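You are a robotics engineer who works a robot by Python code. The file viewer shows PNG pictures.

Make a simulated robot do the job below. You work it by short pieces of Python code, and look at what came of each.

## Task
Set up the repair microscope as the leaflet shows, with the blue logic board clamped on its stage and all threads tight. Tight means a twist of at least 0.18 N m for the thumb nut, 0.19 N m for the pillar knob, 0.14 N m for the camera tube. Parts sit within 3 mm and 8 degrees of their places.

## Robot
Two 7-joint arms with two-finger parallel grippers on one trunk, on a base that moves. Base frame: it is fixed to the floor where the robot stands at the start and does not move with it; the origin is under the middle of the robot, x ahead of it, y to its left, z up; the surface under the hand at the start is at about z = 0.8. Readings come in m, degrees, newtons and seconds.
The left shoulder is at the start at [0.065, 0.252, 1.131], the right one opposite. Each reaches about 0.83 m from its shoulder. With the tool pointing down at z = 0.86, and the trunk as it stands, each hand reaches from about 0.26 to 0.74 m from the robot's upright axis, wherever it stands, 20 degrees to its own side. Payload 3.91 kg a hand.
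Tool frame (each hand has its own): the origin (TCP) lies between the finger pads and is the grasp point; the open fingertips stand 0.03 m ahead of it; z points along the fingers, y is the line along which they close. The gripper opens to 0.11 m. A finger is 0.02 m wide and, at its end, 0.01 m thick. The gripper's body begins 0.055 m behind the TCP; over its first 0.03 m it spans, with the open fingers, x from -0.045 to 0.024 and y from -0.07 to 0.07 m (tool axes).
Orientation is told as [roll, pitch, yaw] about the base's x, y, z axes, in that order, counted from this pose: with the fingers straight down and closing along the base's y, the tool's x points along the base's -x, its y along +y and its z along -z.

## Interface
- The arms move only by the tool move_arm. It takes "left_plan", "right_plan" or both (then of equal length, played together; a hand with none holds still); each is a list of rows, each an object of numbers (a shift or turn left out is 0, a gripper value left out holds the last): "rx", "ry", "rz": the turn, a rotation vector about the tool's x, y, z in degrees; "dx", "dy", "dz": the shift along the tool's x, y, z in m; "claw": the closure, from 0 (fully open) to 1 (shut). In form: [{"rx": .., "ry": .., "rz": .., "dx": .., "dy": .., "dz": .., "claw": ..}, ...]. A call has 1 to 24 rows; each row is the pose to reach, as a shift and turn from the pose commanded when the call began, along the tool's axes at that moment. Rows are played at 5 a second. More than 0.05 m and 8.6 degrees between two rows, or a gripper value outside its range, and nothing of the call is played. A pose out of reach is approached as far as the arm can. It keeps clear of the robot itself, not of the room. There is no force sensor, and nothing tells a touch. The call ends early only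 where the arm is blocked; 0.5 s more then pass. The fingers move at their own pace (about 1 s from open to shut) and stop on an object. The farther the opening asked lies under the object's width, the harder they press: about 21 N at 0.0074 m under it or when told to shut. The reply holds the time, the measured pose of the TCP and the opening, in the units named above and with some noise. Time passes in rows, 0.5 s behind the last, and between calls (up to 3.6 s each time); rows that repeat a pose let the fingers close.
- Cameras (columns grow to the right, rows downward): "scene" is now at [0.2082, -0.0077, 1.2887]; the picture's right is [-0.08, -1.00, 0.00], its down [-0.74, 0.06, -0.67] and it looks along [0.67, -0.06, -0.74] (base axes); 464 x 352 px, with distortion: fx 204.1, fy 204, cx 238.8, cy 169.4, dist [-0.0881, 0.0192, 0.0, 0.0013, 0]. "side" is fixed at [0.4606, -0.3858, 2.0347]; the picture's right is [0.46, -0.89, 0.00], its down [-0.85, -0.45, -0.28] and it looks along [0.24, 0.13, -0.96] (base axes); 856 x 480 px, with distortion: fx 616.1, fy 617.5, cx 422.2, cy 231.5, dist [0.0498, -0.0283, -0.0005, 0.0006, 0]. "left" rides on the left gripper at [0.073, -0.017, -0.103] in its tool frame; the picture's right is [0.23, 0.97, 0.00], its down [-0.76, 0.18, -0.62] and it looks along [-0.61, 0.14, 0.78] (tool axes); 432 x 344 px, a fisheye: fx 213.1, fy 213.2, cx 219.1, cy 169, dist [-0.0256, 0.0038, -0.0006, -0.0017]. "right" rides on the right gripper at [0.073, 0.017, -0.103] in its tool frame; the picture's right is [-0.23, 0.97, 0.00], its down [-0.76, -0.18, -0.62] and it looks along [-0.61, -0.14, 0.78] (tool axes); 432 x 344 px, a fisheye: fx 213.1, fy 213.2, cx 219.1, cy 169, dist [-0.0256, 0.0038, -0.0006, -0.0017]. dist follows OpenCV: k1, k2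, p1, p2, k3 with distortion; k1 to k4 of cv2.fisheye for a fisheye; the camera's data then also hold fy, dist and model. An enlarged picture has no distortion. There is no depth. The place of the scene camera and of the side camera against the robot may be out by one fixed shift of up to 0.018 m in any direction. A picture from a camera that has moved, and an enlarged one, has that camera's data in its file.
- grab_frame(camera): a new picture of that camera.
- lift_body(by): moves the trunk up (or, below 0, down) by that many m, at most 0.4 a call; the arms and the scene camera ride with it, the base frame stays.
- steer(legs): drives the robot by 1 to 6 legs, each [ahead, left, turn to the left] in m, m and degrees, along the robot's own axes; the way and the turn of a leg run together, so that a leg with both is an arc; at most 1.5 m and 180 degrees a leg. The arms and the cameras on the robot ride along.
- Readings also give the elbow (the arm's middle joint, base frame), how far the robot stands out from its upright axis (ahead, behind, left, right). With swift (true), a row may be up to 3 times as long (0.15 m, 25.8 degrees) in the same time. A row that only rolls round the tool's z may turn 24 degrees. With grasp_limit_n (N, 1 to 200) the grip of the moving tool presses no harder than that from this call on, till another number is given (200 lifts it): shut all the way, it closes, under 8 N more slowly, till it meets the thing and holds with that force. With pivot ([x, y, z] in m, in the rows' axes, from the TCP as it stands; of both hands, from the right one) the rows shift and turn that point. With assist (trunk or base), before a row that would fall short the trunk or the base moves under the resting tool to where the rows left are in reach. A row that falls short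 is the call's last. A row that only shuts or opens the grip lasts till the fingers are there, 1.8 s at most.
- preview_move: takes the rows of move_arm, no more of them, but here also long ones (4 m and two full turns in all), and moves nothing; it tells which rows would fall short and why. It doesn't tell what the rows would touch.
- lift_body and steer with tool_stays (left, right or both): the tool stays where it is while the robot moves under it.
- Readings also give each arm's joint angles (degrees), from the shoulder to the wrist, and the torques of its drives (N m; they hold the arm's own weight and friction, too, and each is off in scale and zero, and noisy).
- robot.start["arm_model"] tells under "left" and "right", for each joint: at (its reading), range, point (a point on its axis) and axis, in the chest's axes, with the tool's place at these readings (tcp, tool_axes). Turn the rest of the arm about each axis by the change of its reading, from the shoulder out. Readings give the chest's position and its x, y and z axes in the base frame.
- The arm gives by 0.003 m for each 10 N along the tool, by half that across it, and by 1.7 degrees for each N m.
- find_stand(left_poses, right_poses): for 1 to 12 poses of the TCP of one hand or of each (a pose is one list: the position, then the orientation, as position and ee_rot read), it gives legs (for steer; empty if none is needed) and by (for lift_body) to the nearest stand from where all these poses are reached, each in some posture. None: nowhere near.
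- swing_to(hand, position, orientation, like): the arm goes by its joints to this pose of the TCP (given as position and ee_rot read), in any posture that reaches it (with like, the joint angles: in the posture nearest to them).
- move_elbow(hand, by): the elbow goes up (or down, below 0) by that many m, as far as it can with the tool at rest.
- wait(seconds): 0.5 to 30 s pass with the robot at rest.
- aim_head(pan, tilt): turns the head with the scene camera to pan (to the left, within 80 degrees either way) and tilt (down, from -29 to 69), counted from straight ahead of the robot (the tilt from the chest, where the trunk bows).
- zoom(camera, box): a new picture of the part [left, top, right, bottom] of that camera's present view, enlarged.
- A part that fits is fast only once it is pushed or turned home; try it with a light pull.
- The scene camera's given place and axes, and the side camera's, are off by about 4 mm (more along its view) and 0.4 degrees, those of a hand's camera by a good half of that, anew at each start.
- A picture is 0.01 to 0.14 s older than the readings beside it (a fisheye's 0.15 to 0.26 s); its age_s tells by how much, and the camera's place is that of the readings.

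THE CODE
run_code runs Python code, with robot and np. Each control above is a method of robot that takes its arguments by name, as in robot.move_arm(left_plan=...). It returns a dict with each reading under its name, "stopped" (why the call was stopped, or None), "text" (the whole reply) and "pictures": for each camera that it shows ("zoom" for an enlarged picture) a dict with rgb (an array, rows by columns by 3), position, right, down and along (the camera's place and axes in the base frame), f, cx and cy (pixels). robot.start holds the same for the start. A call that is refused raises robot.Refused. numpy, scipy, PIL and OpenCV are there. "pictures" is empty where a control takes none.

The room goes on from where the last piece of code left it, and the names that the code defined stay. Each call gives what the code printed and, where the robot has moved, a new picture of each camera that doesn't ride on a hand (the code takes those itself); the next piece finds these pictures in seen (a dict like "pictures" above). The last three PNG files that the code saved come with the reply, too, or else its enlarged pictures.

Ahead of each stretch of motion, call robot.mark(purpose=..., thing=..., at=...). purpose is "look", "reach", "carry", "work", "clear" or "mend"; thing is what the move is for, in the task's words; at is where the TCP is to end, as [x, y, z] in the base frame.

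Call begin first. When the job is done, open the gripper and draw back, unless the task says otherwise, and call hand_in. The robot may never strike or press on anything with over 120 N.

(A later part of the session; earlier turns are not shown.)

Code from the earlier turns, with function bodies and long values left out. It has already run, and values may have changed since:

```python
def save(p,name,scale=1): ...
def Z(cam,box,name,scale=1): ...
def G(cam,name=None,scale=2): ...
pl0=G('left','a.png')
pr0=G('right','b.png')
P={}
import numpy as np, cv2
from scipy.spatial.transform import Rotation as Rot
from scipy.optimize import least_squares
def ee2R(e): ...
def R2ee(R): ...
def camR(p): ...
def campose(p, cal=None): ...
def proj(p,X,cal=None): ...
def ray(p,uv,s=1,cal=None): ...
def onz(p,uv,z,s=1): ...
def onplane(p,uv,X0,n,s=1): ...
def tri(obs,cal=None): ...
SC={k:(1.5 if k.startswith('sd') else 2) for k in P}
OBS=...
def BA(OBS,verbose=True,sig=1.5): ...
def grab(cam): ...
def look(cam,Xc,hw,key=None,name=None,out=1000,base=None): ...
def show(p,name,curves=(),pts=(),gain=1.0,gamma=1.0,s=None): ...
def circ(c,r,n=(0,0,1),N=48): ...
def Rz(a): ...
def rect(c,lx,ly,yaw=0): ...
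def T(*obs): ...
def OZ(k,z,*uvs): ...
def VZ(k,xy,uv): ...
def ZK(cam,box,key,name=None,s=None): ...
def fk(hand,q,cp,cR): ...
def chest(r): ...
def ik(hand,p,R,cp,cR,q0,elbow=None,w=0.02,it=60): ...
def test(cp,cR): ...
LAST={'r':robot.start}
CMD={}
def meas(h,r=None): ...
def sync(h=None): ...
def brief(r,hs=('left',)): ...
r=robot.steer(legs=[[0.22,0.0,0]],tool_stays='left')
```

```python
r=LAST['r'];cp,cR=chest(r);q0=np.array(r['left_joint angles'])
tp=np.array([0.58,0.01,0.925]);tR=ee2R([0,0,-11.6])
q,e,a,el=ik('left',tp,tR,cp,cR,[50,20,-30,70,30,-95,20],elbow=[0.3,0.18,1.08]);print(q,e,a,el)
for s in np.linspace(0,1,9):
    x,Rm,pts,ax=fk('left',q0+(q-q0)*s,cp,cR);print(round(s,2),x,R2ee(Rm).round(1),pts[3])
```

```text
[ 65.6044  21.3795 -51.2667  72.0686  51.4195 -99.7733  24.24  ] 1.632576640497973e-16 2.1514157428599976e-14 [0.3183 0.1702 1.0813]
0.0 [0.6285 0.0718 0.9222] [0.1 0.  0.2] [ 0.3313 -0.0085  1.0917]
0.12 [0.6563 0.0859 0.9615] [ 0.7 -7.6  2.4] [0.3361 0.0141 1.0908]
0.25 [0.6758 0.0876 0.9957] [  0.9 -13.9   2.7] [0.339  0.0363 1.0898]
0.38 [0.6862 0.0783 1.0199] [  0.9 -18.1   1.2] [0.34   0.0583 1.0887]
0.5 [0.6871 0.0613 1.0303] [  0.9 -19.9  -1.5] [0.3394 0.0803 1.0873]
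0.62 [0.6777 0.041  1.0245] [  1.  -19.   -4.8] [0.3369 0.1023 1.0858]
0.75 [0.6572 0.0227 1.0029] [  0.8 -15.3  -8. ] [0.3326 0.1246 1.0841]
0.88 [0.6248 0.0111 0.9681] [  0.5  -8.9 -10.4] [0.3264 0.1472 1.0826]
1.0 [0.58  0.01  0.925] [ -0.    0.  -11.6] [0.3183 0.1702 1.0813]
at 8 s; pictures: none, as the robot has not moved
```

```python
robot.mark(purpose='reach',thing='stage plate',at=[0.58,0.01,0.925])
r=robot.swing_to(hand='left',position=[0.58,0.01,0.925],orientation=[0,0,-11.6],like=[float(v) for v in q]);brief(r)
if r['left_joint angles'][1]>5:
    r=robot.steer(legs=[[0.19,0.0,0]],tool_stays='left');print(r['text']);LAST['r']=r
```

```text
left t 11.9 pos [0.5793, 0.0097, 0.9242] rot [0.0, 0.1, -11.4] w 0.1099 
  q [65.1, 20.6, -50.1, 71.6, 50.1, -100.4, 23.7] tq [16.06, 0.19, 6.45, 3.81, 0.31, 0.14, 0.08] elb [0.3187, 0.171, 1.0801]
time: 16.0
left_position: [0.5754, 0.0097, 0.9257]
left_ee_rot: [0.1, 0.0, -11.4]
left_width: 0.1099
left_joint angles: [44.5, 36.4, -47.7, 119.5, 52.4, -110.2, 47.9]
left_joint torques: [8.57, 2.63, 5.83, 3.5, 0.39, 0.32, 0.09]
left_elbow: [0.4013, 0.2486, 1.0256]
right_position: [0.6331, -0.2895, 1.1186]
right_ee_rot: [0.0, 0.0, 0.0]
right_width: 0.1101
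right_joint angles: [99.9, 30.5, -78.8, 106.4, -87.3, 100.5, -103.8]
right_joint torques: [16.62, -1.2, 6.89, 3.12, -0.13, -0.03, -0.09]
right_elbow: [0.5331, -0.5762, 1.2515]
trunk travel left (down, up): [-0.501, 0.013]
robot x, y, heading: [0.2163, -0.1778, -0.0]
stands out: [0.463, 0.28, 0.509, 0.461]
chest position: [0.2097, -0.1808, 1.2516]
chest axes: [[0.9836, 0.0019, -0.1803], [-0.002, 1.0, 0.0], [0.1803, 0.0003, 0.9836]]
head pan, tilt: [-4.8, 22.0]
at 16 s; pictures: scene, side
```

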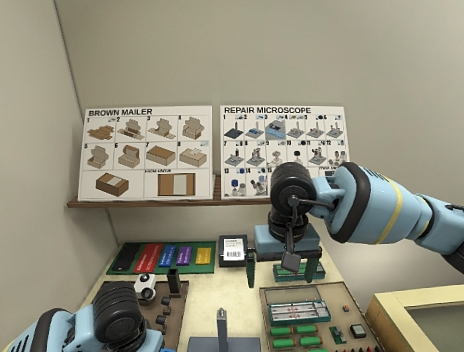

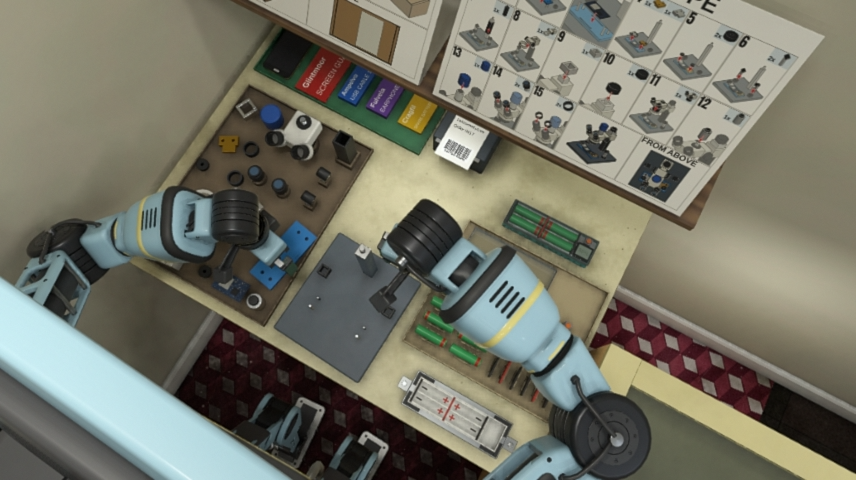

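```python
r=LAST['r'];cp,cR=chest(r)
q=np.array([65.1, 20.6, -50.1, 71.6, 50.1, -100.4, 23.7])
for s in np.linspace(0,1,40):
    q,e,a,el=ik('left',np.array([0.577,0.0097,0.925]),ee2R([0,0,-11.4]),cp-[0.182*(1-s),0,0],cR,q,it=3)
print(q,el)
q=np.array([75.9, -10.6, 40.7, 33.3, -40.6, -90.6, -11.4])
for s in np.linspace(0,1,40):
    q,e,a,el=ik('left',np.array([0.6285,0.0718,0.9222]),ee2R([0,0,0]),np.array([-0.0048+0.0323*s, -0.1818, 1.2516]),cR,q,it=3)
print(q,el)
def swivel(q,cp,cR,h='left'):
    x,Rm,pts,ax=fk(h,q,cp,cR);u=pts[5]-pts[1];u/=np.linalg.norm(u);e=pts[3]-pts[1];e-=u*(e@u);d=np.array([0,0,-1.]);d-=u*(d@u);d/=np.linalg.norm(d)
    return np.degrees(np.arctan2(np.cross(d,e)@u,d@e))
for qq in ([65.1, 20.6, -50.1, 71.6, 50.1, -100.4, 23.7],r['left_joint angles'],[75.9, -10.6, 40.7, 33.3, -40.6, -90.6, -11.4],[67.6, -17.0, 39.2, 53.9, -41.4, -98.0, -18.6]): print(swivel(qq,cp,cR))
test(cp,cR)
```

```text
[  44.7329   36.096   -47.3557  118.8762   52.4453 -110.097    47.4881] [0.4043 0.2498 1.0267]
[ 67.5594 -17.1496  39.5537  54.057  -41.6549 -97.9312 -18.9349] [ 0.3313 -0.0091  1.0919]
51.2209555524304
52.96415309624522
-41.7782773263552
-42.1464411502677
collar [ 46.  21.  -4.  58.  22. -70.  -9.] 0.0 0.0 [0.44 0.19 1.01]
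collar0 [ 71.  17. -16.  20.  22. -80. -12.] 20.5 1.2 [0.52 0.16 1.11]
sleeve [ 39.  15. -32.  88.   1. -62.  35.] 0.0 0.0 [0.41 0.14 0.97]
board [   6.   31.  -23.  127.   28. -107.  127.] 0.0 0.0 [0.24 0.24 0.96]
plate [  27.   22.  -34.  109.   29. -108.   28.] 0.0 0.0 [0.34 0.18 0.95]
stage [  36.   10.  -58.  107.   29. -111.  151.] 0.0 0.0 [0.39 0.1  0.96]
nutR [  39.    2.  -62.  104.   29. -113.   71.] 0.0 0.0 [0.4  0.06 0.96]
knob [  72.    9.  -60.   96.   62. -115.   73.] 0.0 0.0 [0.53 0.1  1.1 ]
cam [  82.   13.  -66.  118.   82. -115.   99.] 0.0 0.0 [0.55 0.12 1.15]
nut2 [  33.   21.    6.   79.   17. -104.  -10.] 0.0 0.0 [0.38 0.2  0.97]
slv2 [  40.  -11.  -45.  125.  -24. -115.   31.] 0.0 0.0 [ 0.41 -0.01  0.98]
arm [   7.   20.   12.  116.   22. -115.   -2.] 0.0 0.0 [0.24 0.19 0.94]
at 16 s; pictures: none, as the robot has not moved
```

```python
src=r'''
from scipy.spatial.transform import Slerp
CLAW={'left':0.0,'right':0.0}
def W2C(w): return float(np.clip(1-w/0.11,0,1))
def toR(e): e=np.array(e,float); return e if e.shape==(3,3) else ee2R(e)
def mkpath(h,wps,v=0.04,w=7.8,rad=0.03,nmin=1,start=None,ease=True):
    """wps: list of (pos,ee or R[,width[,speed]]); gives rows of (pos,R,claw) on a rounded path"""
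    p0,Ra=start or CMD[h]; pts=[np.array(p0,float)];Rs=[Ra];cl=[CLAW[h]];vs=[]
    for wp in wps:
        pts.append(np.array(wp[0],float));Rs.append(toR(wp[1]) if wp[1] is not None else Rs[-1])
        cl.append(W2C(wp[2]) if len(wp)>2 and wp[2] is not None else cl[-1]); vs.append(wp[3] if len(wp)>3 else v)
    n=len(wps);L=[np.linalg.norm(pts[i+1]-pts[i]) for i in range(n)]
    def lin(u):
        i=min(int(u),n-1);f=u-i;return pts[i]*(1-f)+pts[i+1]*f
    def pos(u):
        for k in range(1,n):
            r=min(rad,L[k-1]*.5,L[k]*.5)
            if r<1e-5: continue
            a=k-r/L[k-1];b=k+r/L[k]
            if a<=u<=b:
                t=(u-a)/(k-a)*.5 if u<k else .5+.5*(u-k)/(b-k)
                return (1-t)**2*lin(a)+2*t*(1-t)*pts[k]+t*t*lin(b)
        return lin(u)
    rv=[Rot.from_matrix(Rs[i].T@Rs[i+1]).as_rotvec() for i in range(n)]
    def rot(u):
        i=min(int(u),n-1);return Rs[i]@Rot.from_rotvec(rv[i]*(u-i)).as_matrix()
    U=np.linspace(0,n,200*n+1);Pp=np.array([pos(u) for u in U]);seg=np.minimum(((U[:-1]+U[1:])/2).astype(int),n-1)
    c=np.maximum(np.linalg.norm(np.diff(Pp,axis=0),axis=1)/np.array(vs)[seg],np.degrees(np.linalg.norm(np.array(rv),axis=1))[seg]/200/w)+1e-9
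    C=np.r_[0,np.cumsum(c)];tot=C[-1]
    N=max(nmin,int(np.ceil(tot+(1 if ease and tot>1 else 0))))
    wt=np.ones(N)
    if ease and N>2: wt[0]=wt[-1]=.5
    us=np.interp(np.cumsum(wt)/wt.sum()*tot,C,U);us[-1]=n
    out=[]
    for u in us:
        i=min(int(u-1e-9),n-1); out.append((pos(u),rot(u),cl[i+1]))
    return out
def torows(h,path):
    p0,Ra=CMD[h];rows=[];prev=np.zeros(3)
    for p,R,c in path:
        d=Ra.T@(p-p0);rv=Rot.from_matrix(Ra.T@R).as_rotvec();a=np.linalg.norm(rv)
        if a>1e-6:
            cands=[rv/a*(a+2*np.pi*k) for k in(-1,0,1)];rv=min(cands,key=lambda x:np.linalg.norm(x-prev))
        prev=rv;rv=np.degrees(rv)
        rows.append(dict(dx=float(d[0]),dy=float(d[1]),dz=float(d[2]),rx=float(rv[0]),ry=float(rv[1]),rz=float(rv[2]),claw=float(c)))
    return rows
def sim(h,path,q=None,verbose=True):
    r=LAST['r'];cp,cR=chest(r);q=np.array(r[h+'_joint angles'] if q is None else q,float);worst=0;ey=[];Q=[]
    for p,R,c in path:
        q,e,a,el=ik(h,p,R,cp,cR,q,it=6);worst=max(worst,e);ey.append(el);Q.append(q)
    ey=np.array(ey);Q=np.array(Q)
    if verbose: print('sim',h,'rows',len(path),'err %.4f'%worst,'elbow ymax %.3f zmin %.3f'%(ey[:,1].max(),ey[:,2].min()),'end',np.round(el,3),'q',np.round(q),'j6 %.0f..%.0f j7 %.0f..%.0f j2min %.0f'%(Q[:,5].min(),Q[:,5].max(),Q[:,6].min(),Q[:,6].max(),Q[:,1].min()))
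    return q,worst,ey
def err(h='left'):
    p,R=meas(h);pc,Rc=CMD[h]
    return (p-pc)*1000,np.degrees(Rot.from_matrix(R@Rc.T).as_rotvec())
def play(h,path,quiet=False,guard=0.262,**kw):
    if h=='left' and guard:
        q,e,ey=sim(h,path,verbose=False)
        if ey[:,1].max()>guard: raise Exception('elbow near wall %.3f'%ey[:,1].max())
    nch=int(np.ceil(len(path)/24));sz=int(np.ceil(len(path)/nch))
    for i in range(0,len(path),sz):
        ch=path[i:i+sz]
        r=robot.move_arm(**{h+'_plan':torows(h,ch)},**kw);LAST['r']=r
        CMD[h]=(ch[-1][0].copy(),ch[-1][1].copy());CLAW[h]=ch[-1][2]
        odd=[l for l in r['text'].split('\n') if any(k in l for k in('short','reach','block','stopp','back'))]
        if odd or r['stopped']:
            print('!!',odd,r['stopped']);brief(r,(h,));print('err',*err(h));raise Exception('move ended short')
    if not quiet:
        brief(r,(h,));e=err(h);print('  err mm',e[0].round(2),'deg',e[1].round(2))
    return r
def go(wps,h='left',dry=False,kw={},guard=0.262,quiet=False,**k):
    path=mkpath(h,wps,**k)
    if dry:
        sim(h,path);print('preview:',robot.preview_move(**{h+'_plan':torows(h,path[-24:] if len(path)<=24 else path[::-2][::-1][-24:])})['text']);return path
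    return play(h,path,guard=guard,quiet=quiet,**kw)
def grip(w,h='left',**kw):
    p,R=CMD[h];return play(h,[(p,R,W2C(w))],guard=None,**kw)
'''
open('lib4.py','w').write(src); exec(src)
sync()
wr=[([0.58,-0.37,1.09],[25,0,0]),([0.50,-0.42,0.96],[72,0,0])]
path=go(wr,'right',dry=True,rad=0.06)
print(ee2R([72,0,0]))
for p_,R_,c_ in path: print(p_,R2ee(R_).round(1))
pg=np.array([0.5874,0.0062,0])+Rz(-11.6)@[-0.02,0.001,0]
a=mkpath('left',[(pg+[0,0,0.833],[0,0,-11.6],0.063),(pg+[0,0,0.92],None),([0.52,-0.18,0.92],[0,0,85.6]),([0.52,-0.18,0.85],None)]);sim('left',a)
```

```text
sim right rows 11 err 0.0000 elbow ymax -0.597 zmin 1.031 end [ 0.203 -0.685  1.031] q [  -5.   49.   -1.  116.  -63.   72. -172.] j6 46..98 j7 -172..-104 j2min 35
preview: every row is in reach
[[-1.      0.      0.    ]
 [ 0.      0.309   0.9511]
 [ 0.      0.9511 -0.309 ]]
[ 0.6255 -0.3011  1.1145] [3.6 0.  0. ]
[ 0.6102 -0.3243  1.1062] [10.8  0.   0. ]
[ 0.5949 -0.3463  1.0967] [18.  0.  0.]
[ 0.58   -0.3642  1.083 ] [25.2  0.   0. ]
[ 0.5675 -0.3764  1.0679] [32.4  0.   0. ]
[ 0.5551 -0.3855  1.0496] [39.6  0.   0. ]
[ 0.5429 -0.3932  1.0297] [46.8  0.   0. ]
[ 0.5306 -0.4009  1.0098] [54.  0.  0.]
[ 0.5184 -0.4085  0.9899] [61.2  0.   0. ]
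[ 0.5061 -0.4162  0.97  ] [68.4  0.   0. ]
[ 0.5  -0.42  0.96] [72.  0.  0.]
sim left rows 19 err 0.0000 elbow ymax 0.254 zmin 0.978 end [0.423 0.107 0.978] q [  44.   11.  -68.  105.   37. -106.  160.] j6 -115..-102 j7 45..163 j2min 10
at 16 s; pictures: scene, side
```

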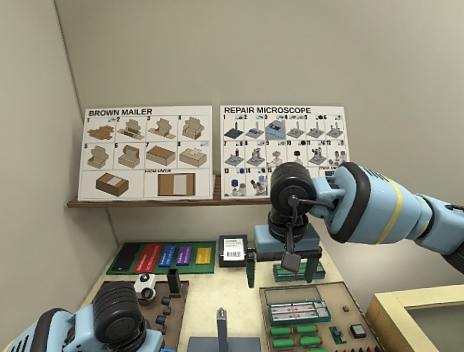

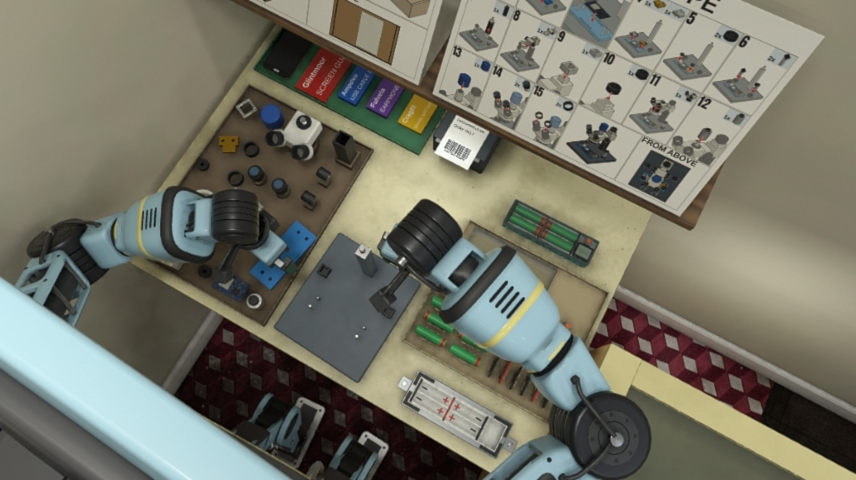

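```python
for tw in (-25,25):
    Rr=Rz(-10)@ee2R([74,0,0])@Rz(tw)
    wr=[([0.575,-0.37,1.09],Rot.from_rotvec(Rot.from_matrix(Rr@CMD['right'][1].T).as_rotvec()*0.35).as_matrix()@CMD['right'][1]),([0.49,-0.42,0.96],Rr)]
    print(tw,'cam',np.array([0.49,-0.42,0.96])+Rr@[0.073,0.017,-0.103]);sim('right',mkpath('right',wr,rad=0.06))
```

```text
-25 cam [ 0.3998 -0.509   0.9735]
sim right rows 11 err 0.0297 elbow ymax -0.514 zmin 0.930 end [ 0.162 -0.514  0.931] q [  -7.   12.   21.  125.  -88.  100. -172.] j6 32..100 j7 -172..-104 j2min 12
25 cam [ 0.4169 -0.4947  1.0329]
sim right rows 12 err 0.0000 elbow ymax -0.595 zmin 1.146 end [ 0.224 -0.751  1.146] q [  -9.   74.  -18.  121.  -33.   40. -171.] j6 33..98 j7 -171..-102 j2min 34
at 16 s; pictures: none, as the robot has not moved
```

```python
Rr=Rz(-10)@ee2R([76,0,0])@Rz(40)
wr=[([0.575,-0.37,1.09],Rot.from_rotvec(Rot.from_matrix(Rr@CMD['right'][1].T).as_rotvec()*0.35).as_matrix()@CMD['right'][1]),([0.49,-0.42,0.95],Rr)]
path=mkpath('right',wr,rad=0.06);q,e,ey=sim('right',path)
if e<1e-3:
    robot.mark(purpose='clear',thing='right hand out of the work area',at=[0.49,-0.42,0.95])
    play('right',path)
    robot.mark(purpose='look',thing='microscope base and parts tray',at=[0.49,-0.42,0.95])
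    r=robot.aim_head(pan=12,tilt=57);brief(r);print(r['chest position'],err())
    G('right','a.png');G('left','b.png')
```

```text
sim right rows 13 err 0.0000 elbow ymax -0.593 zmin 1.165 end [ 0.251 -0.756  1.165] q [   9.   79.  -42.  118.  -18.   38. -171.] j6 35..98 j7 -172..-101 j2min 34
right t 19.3 pos [0.4897, -0.4189, 0.9498] rot [71.9, 38.4, -21.5] w 0.1101 
  q [7.0, 78.7, -39.5, 118.8, -19.4, 38.3, -170.1] tq [5.35, 10.84, 4.75, 6.88, 0.57, 0.6, -0.05] elb [0.2508, -0.7565, 1.1626]
  err mm [-0.3  1.1 -0.2] deg [-0.12 -0.15  0.02]
left t 20.7 pos [0.5753, 0.0094, 0.9256] rot [0.0, 0.1, -11.5] w 0.1099 
  q [44.5, 36.4, -47.6, 119.5, 52.4, -110.1, 47.8] tq [8.77, 2.98, 6.14, 3.8, 0.33, 0.22, 0.11] elb [0.4042, 0.2507, 1.0252]
[0.2095, -0.1807, 1.2515] (array([-0.1, -0.3, -0.1]), array([-0.0782,  0.1179, -0.0999]))
at 21 s; pictures: scene, side, a.png, b.png
```

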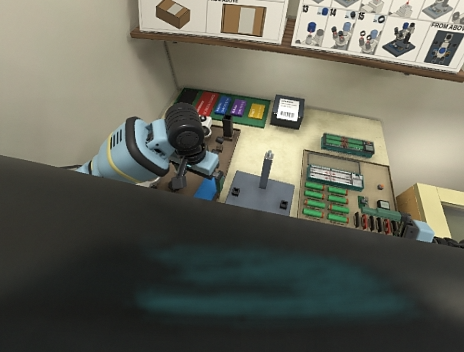

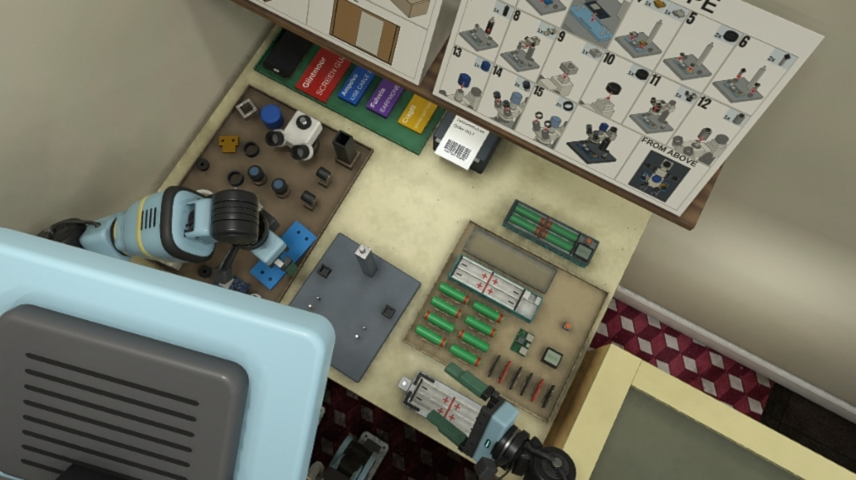

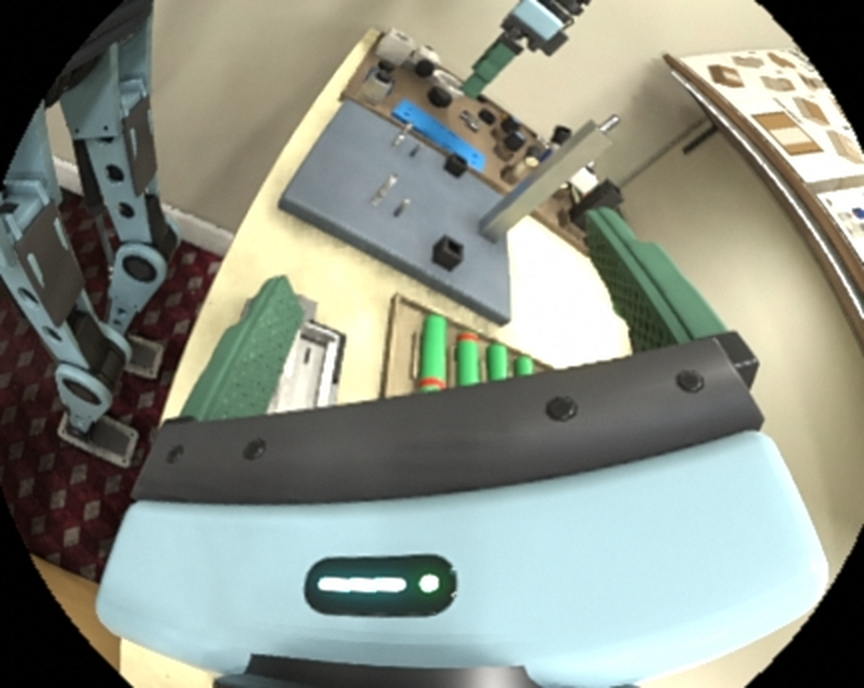

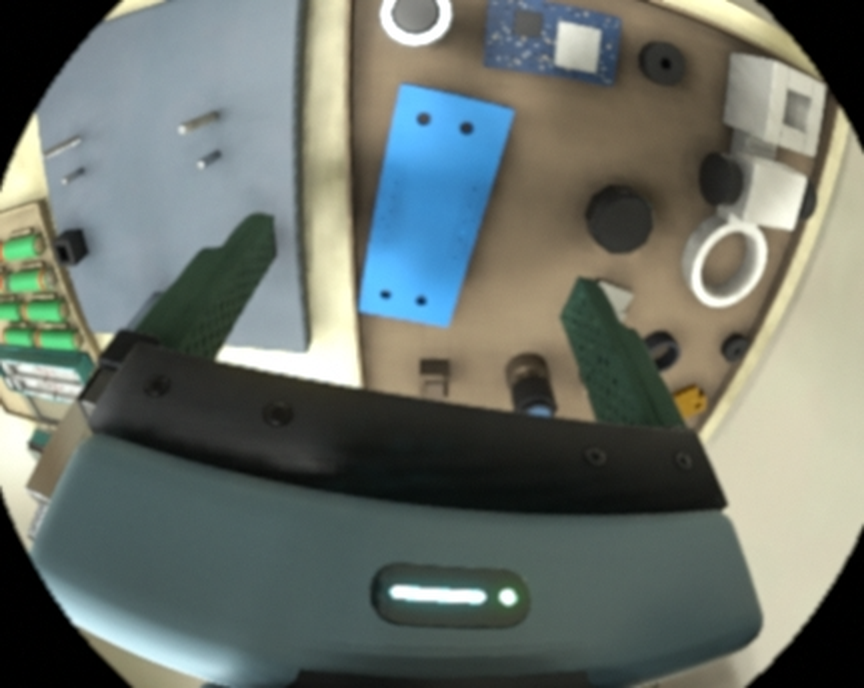

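```python
r=robot.aim_head(pan=12,tilt=30);LAST['r']=r
robot.mark(purpose='reach',thing='stage plate',at=[0.5754,0.0097,0.9257])
r=robot.move_elbow(hand='left',by=-0.03);brief(r);print(err())
look('left',[0.585,0.0,0.81],0.08,'l_d','a.png')
look('left',[0.53,-0.15,0.83],0.06,'l_e','b.png')
look('right',[0.525,-0.17,0.835],0.055,'r_g','c.png')
```

```text
left t 22.6 pos [0.5733, 0.0097, 0.9236] rot [-0.1, 0.1, -11.5] w 0.1099 
  q [40.5, 33.1, -42.4, 119.4, 48.8, -113.8, 44.4] tq [9.19, 3.18, 5.78, 4.48, 0.22, 0.15, 0.13] elb [0.39, 0.2343, 1.01]
(array([-2.1,  0. , -2.1]), array([-0.1762,  0.1377, -0.0998]))
at 23 s; pictures: scene, side, a.png, b.png, c.png
```

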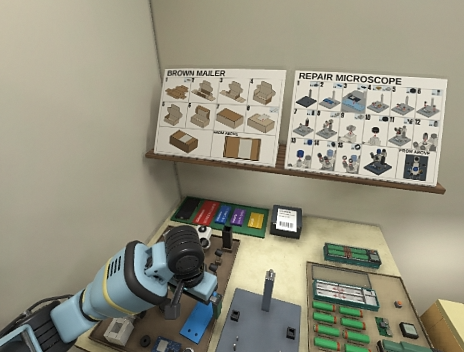

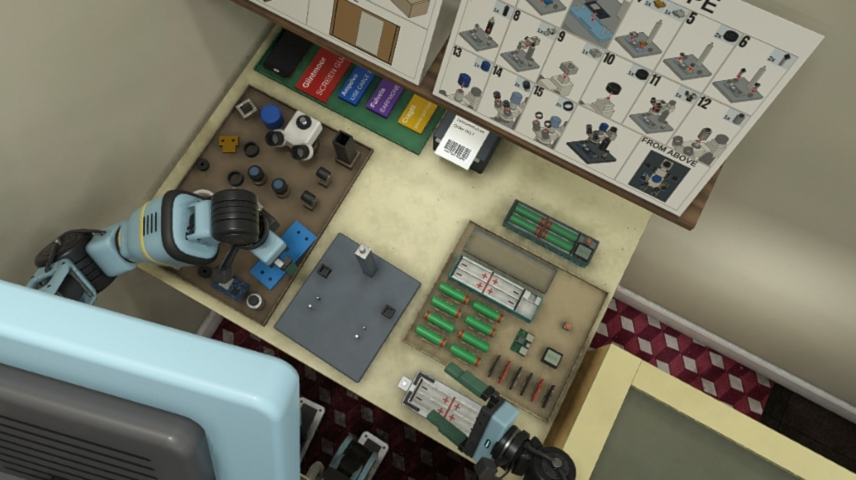

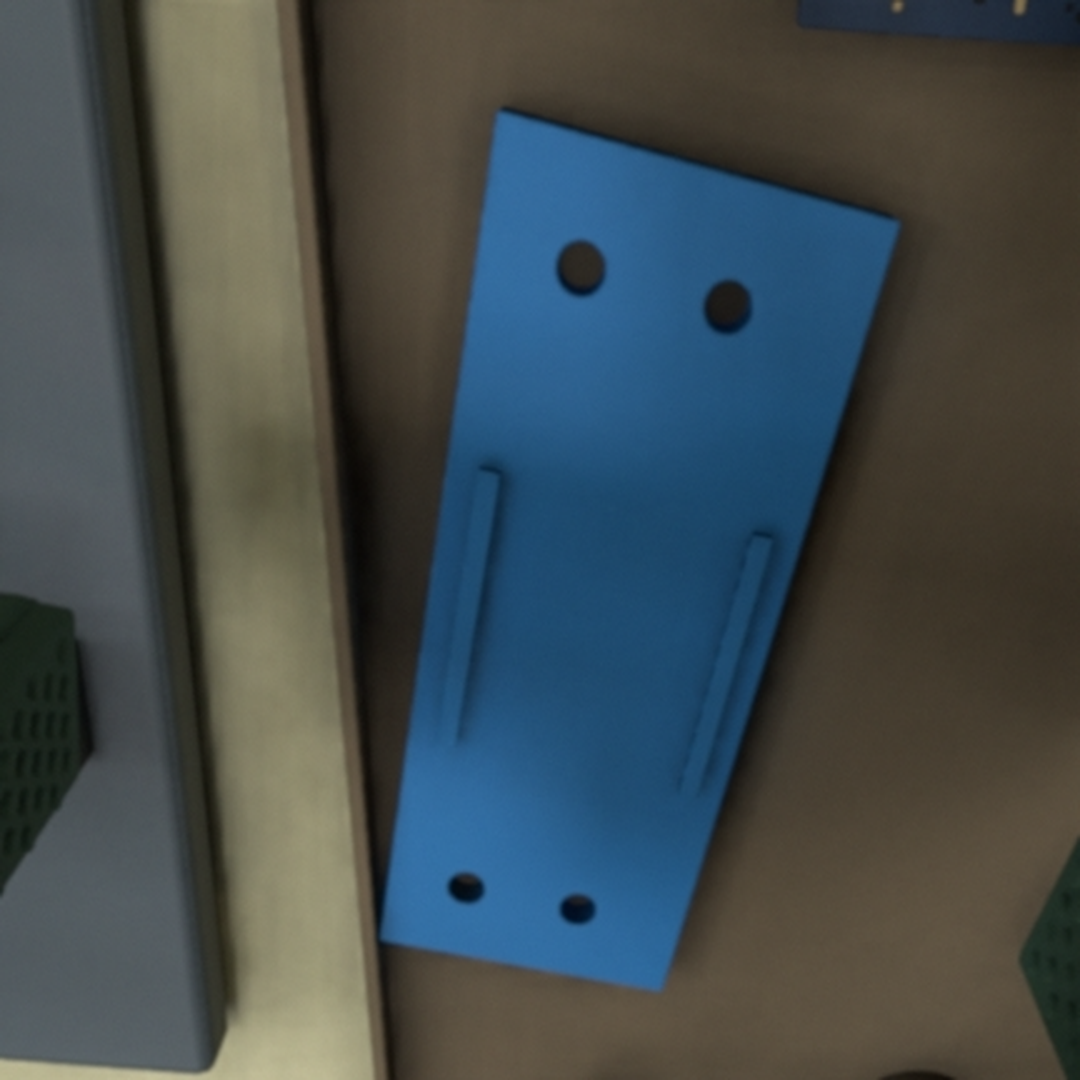

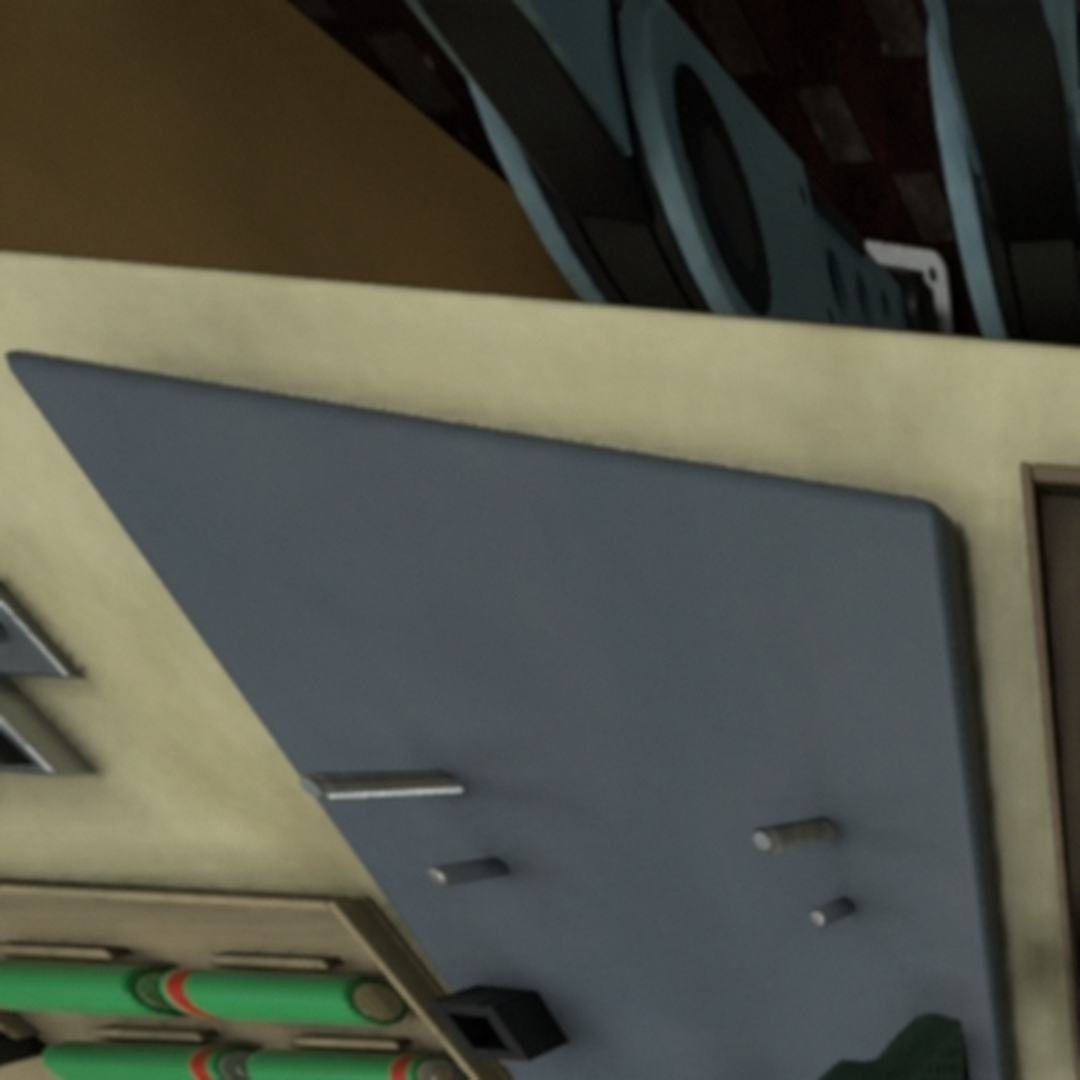

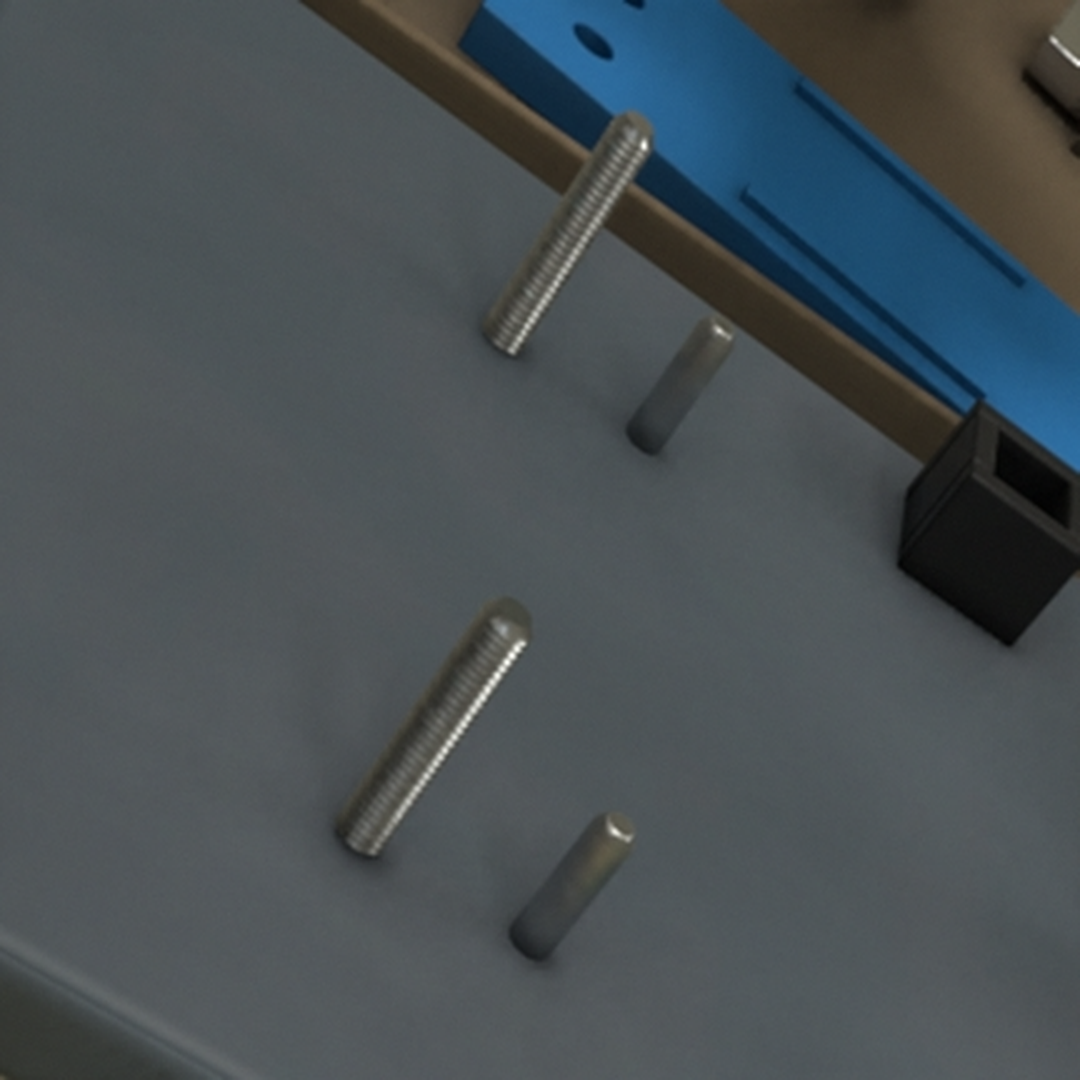

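```python
def addobs(k,d):
    for n,uv in d.items(): OBS.setdefault(n,[]).append((k,)+tuple(uv))
addobs('l_d',dict(H4=(581,267),H3=(728,306),H2=(466,888),H1=(577,909),C4=(501,111),C3=(900,222),C2=(380,940),C1=(662,991)))
addobs('l_e',dict(pLL=(763,840),pLS=(819,917),pRS=(437,875),pRL=(310,786)))
addobs('r_g',dict(pLL=(635,121),pLS=(719,326),pRL=(510,609),pRS=(619,825),H4=(593,41)))
OBS['C4']=[o for o in OBS['C4'] if o[0] not in('sc_b','r_b')];OBS.pop('bNR');OBS.pop('knob')
X=BA(OBS)
CAMOFF={}
for h,p in(('left',pl0),('right',pr0)):
    pp,RR=meas(h,robot.start);CAMOFF[h]=(RR.T@(p['position']-pp),RR.T@camR(p));print(CAMOFF[h])
def toolfrom(p):
    o,Rc=CAMOFF[p['cam']];R=camR(p)@Rc.T;return p['position']-R@o,R
for k in('l_d','l_e'):
    a,b=toolfrom(P[k]);print(a,R2ee(b))
r=robot.grab_frame(camera='left');print(r.keys(),r['text'])
print('rim',OZ('l_d',0.8065,(298,0),(341,540),(381,1000),(277,0),(323,540)))
```

```text
left [5.3626 3.0976 0.0481] [ 0.0685 -0.1324  0.0944]
right [ 1.6226  0.1793 -2.2316] [-0.3816 -0.4064 -0.1459]
scene [-8.0995  9.5741  3.6595] [-0.0709  0.0867 -0.2838]
side [-8.8133  7.5535 -1.4492] [-0.0723  0.1219 -0.0171]
H1 [0.6433 0.0059 0.811 ] [0.5, 0.5, 0.5, 0.4, 0.6, 1.0]
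H2 [ 0.6389 -0.0157  0.811 ] [0.3, 0.4, 0.8, 0.6, 0.4, 0.6]
H3 [0.5374 0.0278 0.8108] [0.5, 0.2, 0.3, 0.7, 0.3]
H4 [0.533  0.0063 0.811 ] [0.4, 0.4, 0.9, 0.7, 0.7, 1.1, 0.9]
C1 [0.6629 0.023  0.8109] [0.3, 1.3, 0.8, 1.2, 0.7]
C2 [ 0.6508 -0.0333  0.8121] [1.1, 1.5, 2.3, 0.5]
C3 [0.5263 0.0514 0.8096] [0.6, 1.1, 0.5, 1.5, 1.5]
C4 [ 0.5147 -0.0048  0.8105] [2.9, 0.5, 0.9]
nut1 [0.4858 0.1294 0.8153] [0.1, 0.6, 0.5, 0.4]
nut2 [0.6772 0.2602 0.8148] [0.3, 0.7, 0.6]
bFL [0.5059 0.1027 0.8099] [1.3, 0.2, 0.4, 1.5]
bFR [0.5041 0.0346 0.8097] [1.2, 0.6, 0.9, 0.9]
bNL [0.4668 0.1032 0.8099] [0.5, 0.4, 0.3]
gL [0.6555 0.1305 0.8129] [0.5, 0.5, 0.5, 0.4]
gR [0.6488 0.1095 0.8132] [0.1, 0.1, 0.6, 0.4]
yL [0.7436 0.2523 0.813 ] [0.1, 0.5]
yR [0.7539 0.233  0.8125] [0.7, 1.4, 0.8]
pLL [ 0.5204 -0.1021  0.8545] [0.6, 0.6, 0.1, 0.8, 0.1, 0.9, 0.9, 1.0]
pLS [ 0.5424 -0.1039  0.8397] [0.4, 1.2, 1.0, 1.0, 0.6, 0.7, 1.4, 0.8]
pRL [ 0.5115 -0.2098  0.8552] [0.5, 1.0, 0.9, 0.7, 0.6, 1.3, 0.0]
pRS [ 0.5336 -0.2117  0.8406] [1.2, 0.5, 0.6, 0.2, 0.5, 0.7, 0.8]
stud [ 0.639  -0.1655  1.0041] [0.2, 0.2]
hstud [0.8383 0.0943 0.8903] [0.6, 0.4]
eyeL [0.7071 0.1406 0.8503] [0.7, 0.8, 1.2]
eyeR [0.7058 0.0824 0.8502] [0.5, 0.4, 1.5]
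tube [0.4794 0.0027 0.8454] [0.3, 1.0, 2.5]
(array([ 0.0727, -0.0178, -0.1012]), array([[ 0.2264, -0.7622, -0.6064],
       [ 0.974 ,  0.1765,  0.1418],
       [-0.001 , -0.6228,  0.7824]]))
(array([ 0.0738,  0.0175, -0.1016]), array([[-0.2266, -0.7614, -0.6074],
       [ 0.974 , -0.1765, -0.1422],
       [ 0.0011, -0.6238,  0.7816]]))
[0.5722 0.0099 0.9259] [ -0.0694   0.1005 -11.5134]
[0.5722 0.0099 0.9259] [ -0.0694   0.1005 -11.5134]
dict_keys(['stopped', 'text', 'taken', 'pictures']) taken
rim [[ 0.5034 -0.0315  0.8065]
 [ 0.5743 -0.0336  0.8065]
 [ 0.6701 -0.0358  0.8065]
 [ 0.5034 -0.0343  0.8065]
 [ 0.5744 -0.0366  0.8065]]
at 23 s; pictures: none, as the robot has not moved
```

```python
NOM={'left':np.array([0.073,-0.017,-0.103]),'right':np.array([0.073,0.017,-0.103])}
def cmp(r):
    cp,cR=chest(r)
    for h in('left','right'):
        p=r['pictures'].get(h) or grab(h);pp,RR=meas(h,r)
        x=fk(h,r[h+'_joint angles'],cp,cR)[0]
        print(h,'read',pp,r[h+'_ee_rot'],'cam in tool',(RR.T@(p['position']-pp)*1000).round(1),'fk',x,'cam',p['position'],r[h+'_elbow'])
    print(r['chest position'],r['robot x, y, heading'])
print(LAST['r']['pictures'].keys());cmp(LAST['r'])
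r=robot.wait(seconds=0.5);cmp(r);LAST['r']=r
print(P['l_d']['position'],P['r_g']['position'])
```

```text
dict_keys([])
left read [0.5733 0.0097 0.9236] [-0.1, 0.1, -11.5] cam in tool [  73.8  -17.8 -103.4] fk [0.5734 0.009  0.9253] cam [0.4976 0.0071 1.0272] [0.39, 0.2343, 1.01]
right read [ 0.4892 -0.4182  0.9512] [71.9, 38.4, -21.4] cam in tool [  71.1   17.  -102.1] fk [ 0.4892 -0.4191  0.9505] cam [ 0.4315 -0.4942  1.0329] [0.2508, -0.7565, 1.1626]
[0.2098, -0.181, 1.253] [0.2161, -0.1778, -0.0]
left read [0.5735 0.0099 0.9239] [0.0, 0.1, -11.5] cam in tool [  73.9  -17.9 -103.3] fk [0.5738 0.0097 0.9254] cam [0.4977 0.0071 1.0273] [0.3949, 0.2367, 1.0126]
right read [ 0.4894 -0.4181  0.9515] [71.9, 38.4, -21.4] cam in tool [  71.2   16.9 -102.2] fk [ 0.4895 -0.4186  0.9514] cam [ 0.4316 -0.4941  1.0332] [0.2508, -0.7565, 1.1626]
[0.2099, -0.1809, 1.253] [0.2161, -0.1778, -0.0]
[0.4976 0.0071 1.0272] [ 0.4315 -0.4942  1.0329]
at 23 s; pictures: scene, side
```

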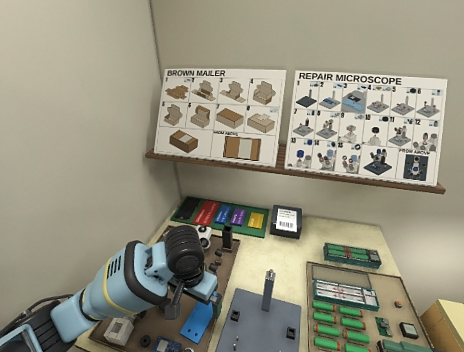

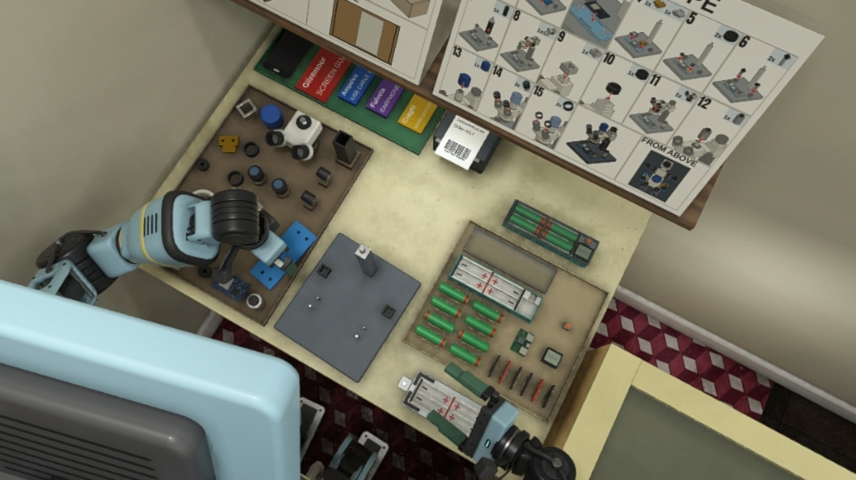

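```python
pp,RR=meas('left')
p1=look('left',pp+RR@[0,-0.058,0.005],0.035,'l_f1','a.png');p2=look('left',pp+RR@[0,0.058,0.005],0.035,'l_f2','b.png')
show(p1,'a.png',gamma=0.6);show(p2,'b.png',gamma=0.6)
p3=look('right',pp+RR@[0,0,0.0],0.06,'r_f3');show(p3,'c.png',gamma=0.7)
```

```text
at 23 s; pictures: a.png, b.png, c.png
```

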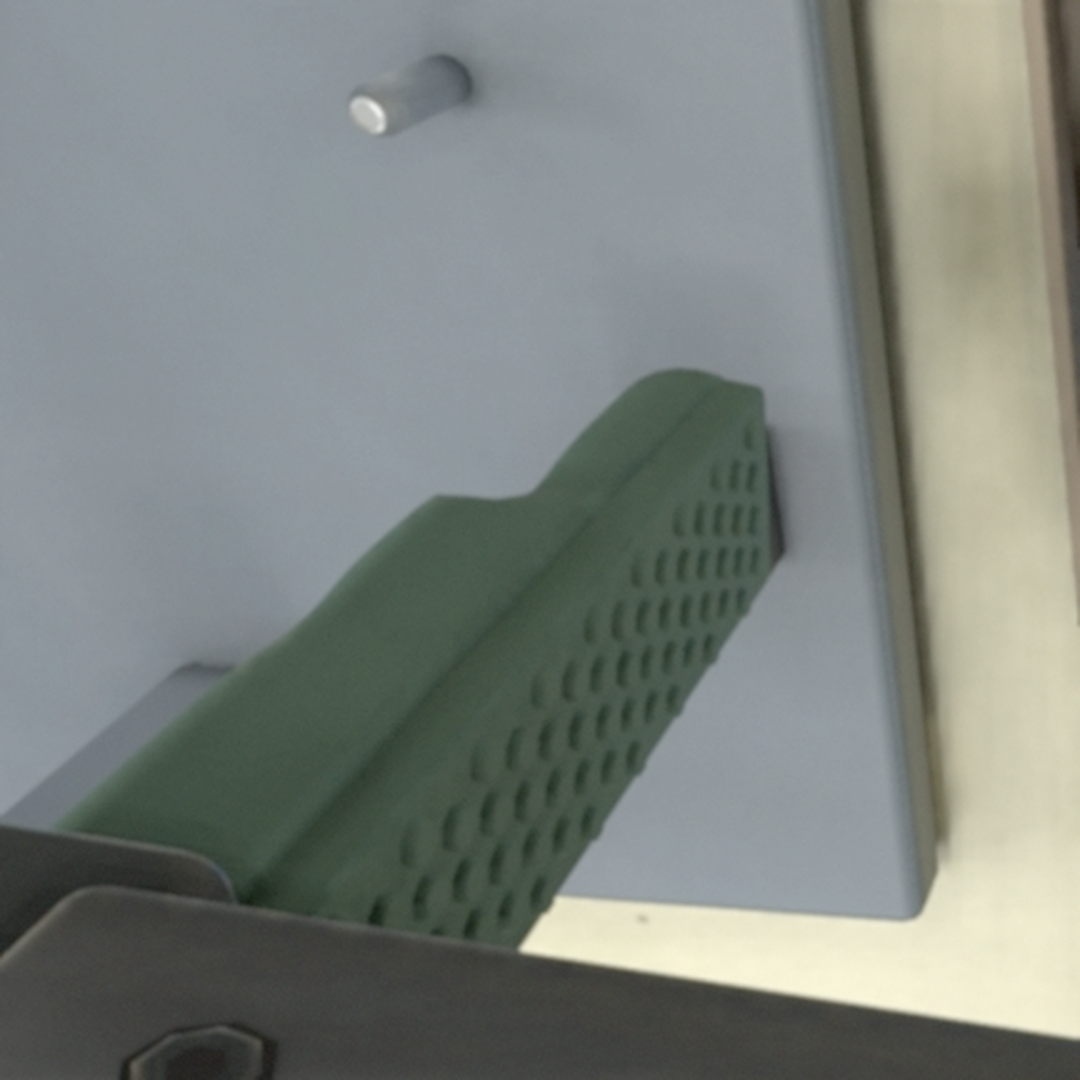

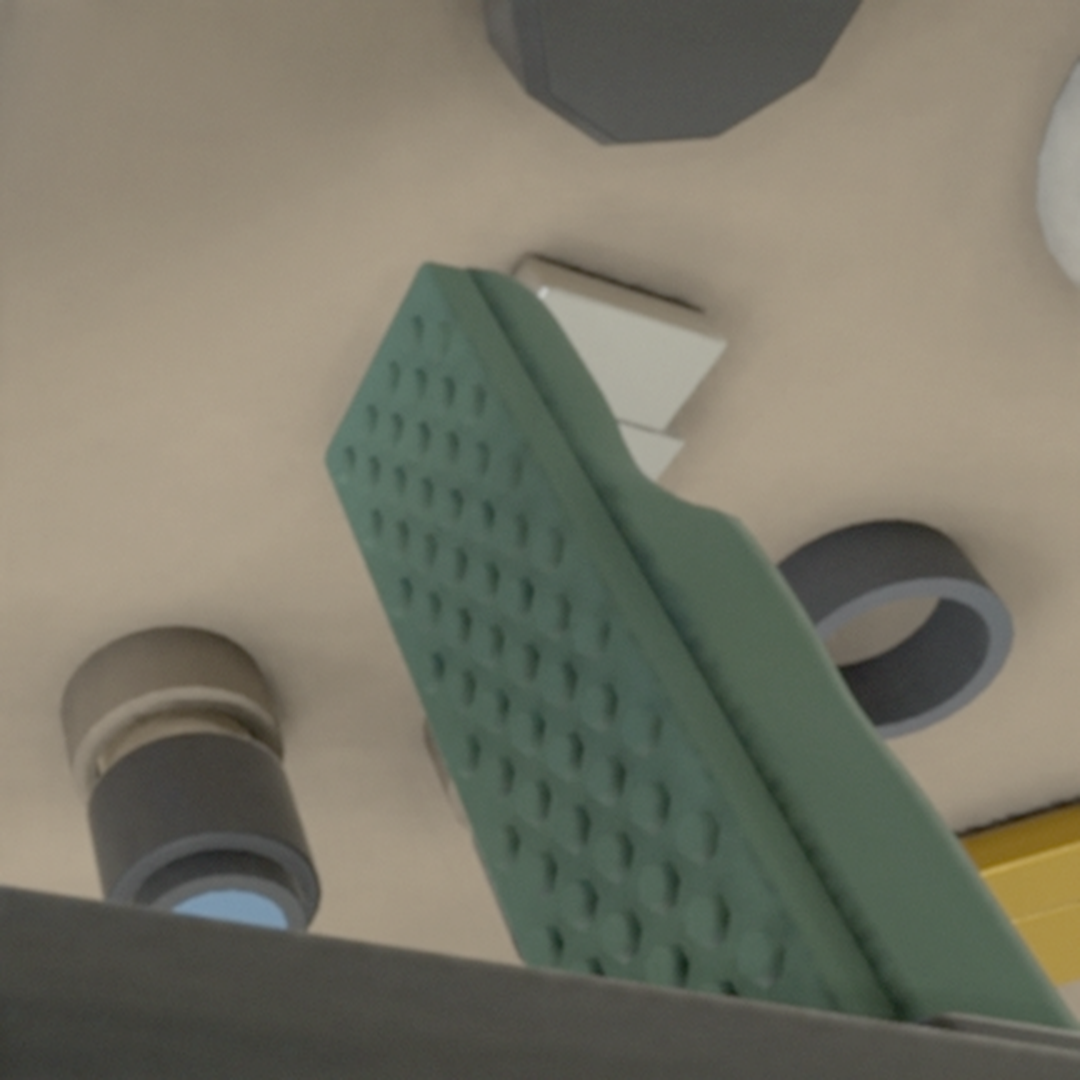

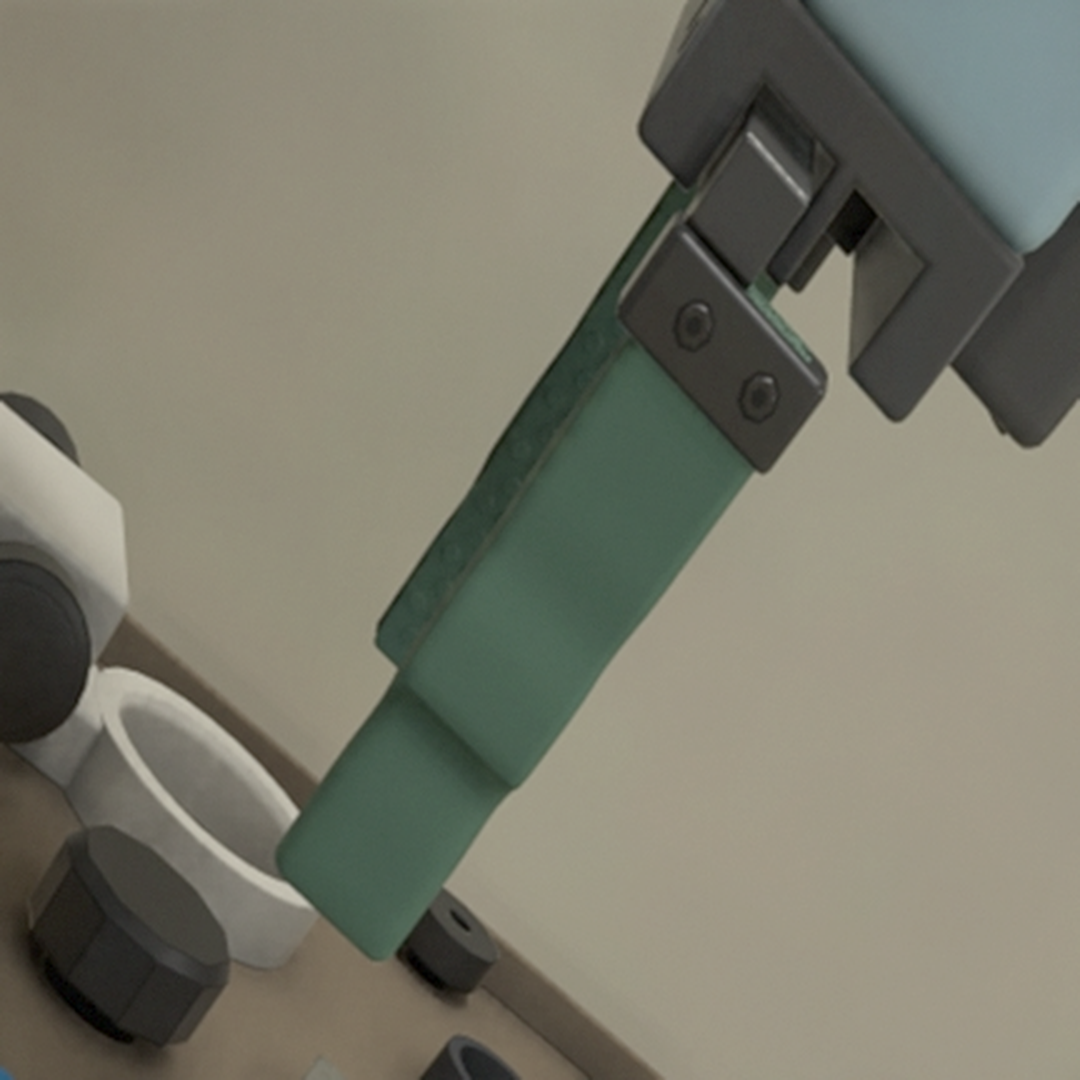

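```python
Rc=CAMOFF['left'][1]
def tray(k,uv):
    p=P[k];s=SC[k];d=np.array([((uv[0]+.5)/s-.5-p['cx'])/p['f'],((uv[1]+.5)/s-.5-p['cy'])/p['f'],1]);d=Rc@d;return d/np.linalg.norm(d)
F=[('l_f1',(766,390),(1,-1)),('l_f1',(771,558),(-1,-1)),('l_f2',(427,262),(1,1)),('l_f2',(324,463),(-1,1))]
for k,uv,sg in F:
    d=tray(k,uv);print(NOM['left']+d*(0.03-NOM['left'][2])/d[2])
def res(x):
    o=[]
    for k,uv,sg in F: o+=list(np.cross(np.array([sg[0]*x[3],sg[1]*0.055,0.03])-x[:3],tray(k,uv))*1000)
    return o
s=least_squares(res,np.r_[NOM['left'],0.01]);print(s.x,np.round(s.fun,2),'offset in cam axes',Rc.T@(s.x[:3]-NOM['left'])*1000)
```

```text
[ 0.01   -0.0606  0.03  ]
[-0.007  -0.0606  0.03  ]
[0.0104 0.0516 0.03  ]
[-0.0094  0.0516  0.03  ]
[ 0.0706 -0.0122 -0.1005  0.009 ] [-0.06 -0.16 -0.08 -0.08  0.98  0.27 -0.1   0.14 -0.12 -0.07 -0.91  0.43] offset in cam axes [4.1496 1.0885 4.1306]
at 23 s; pictures: none, as the robot has not moved
```

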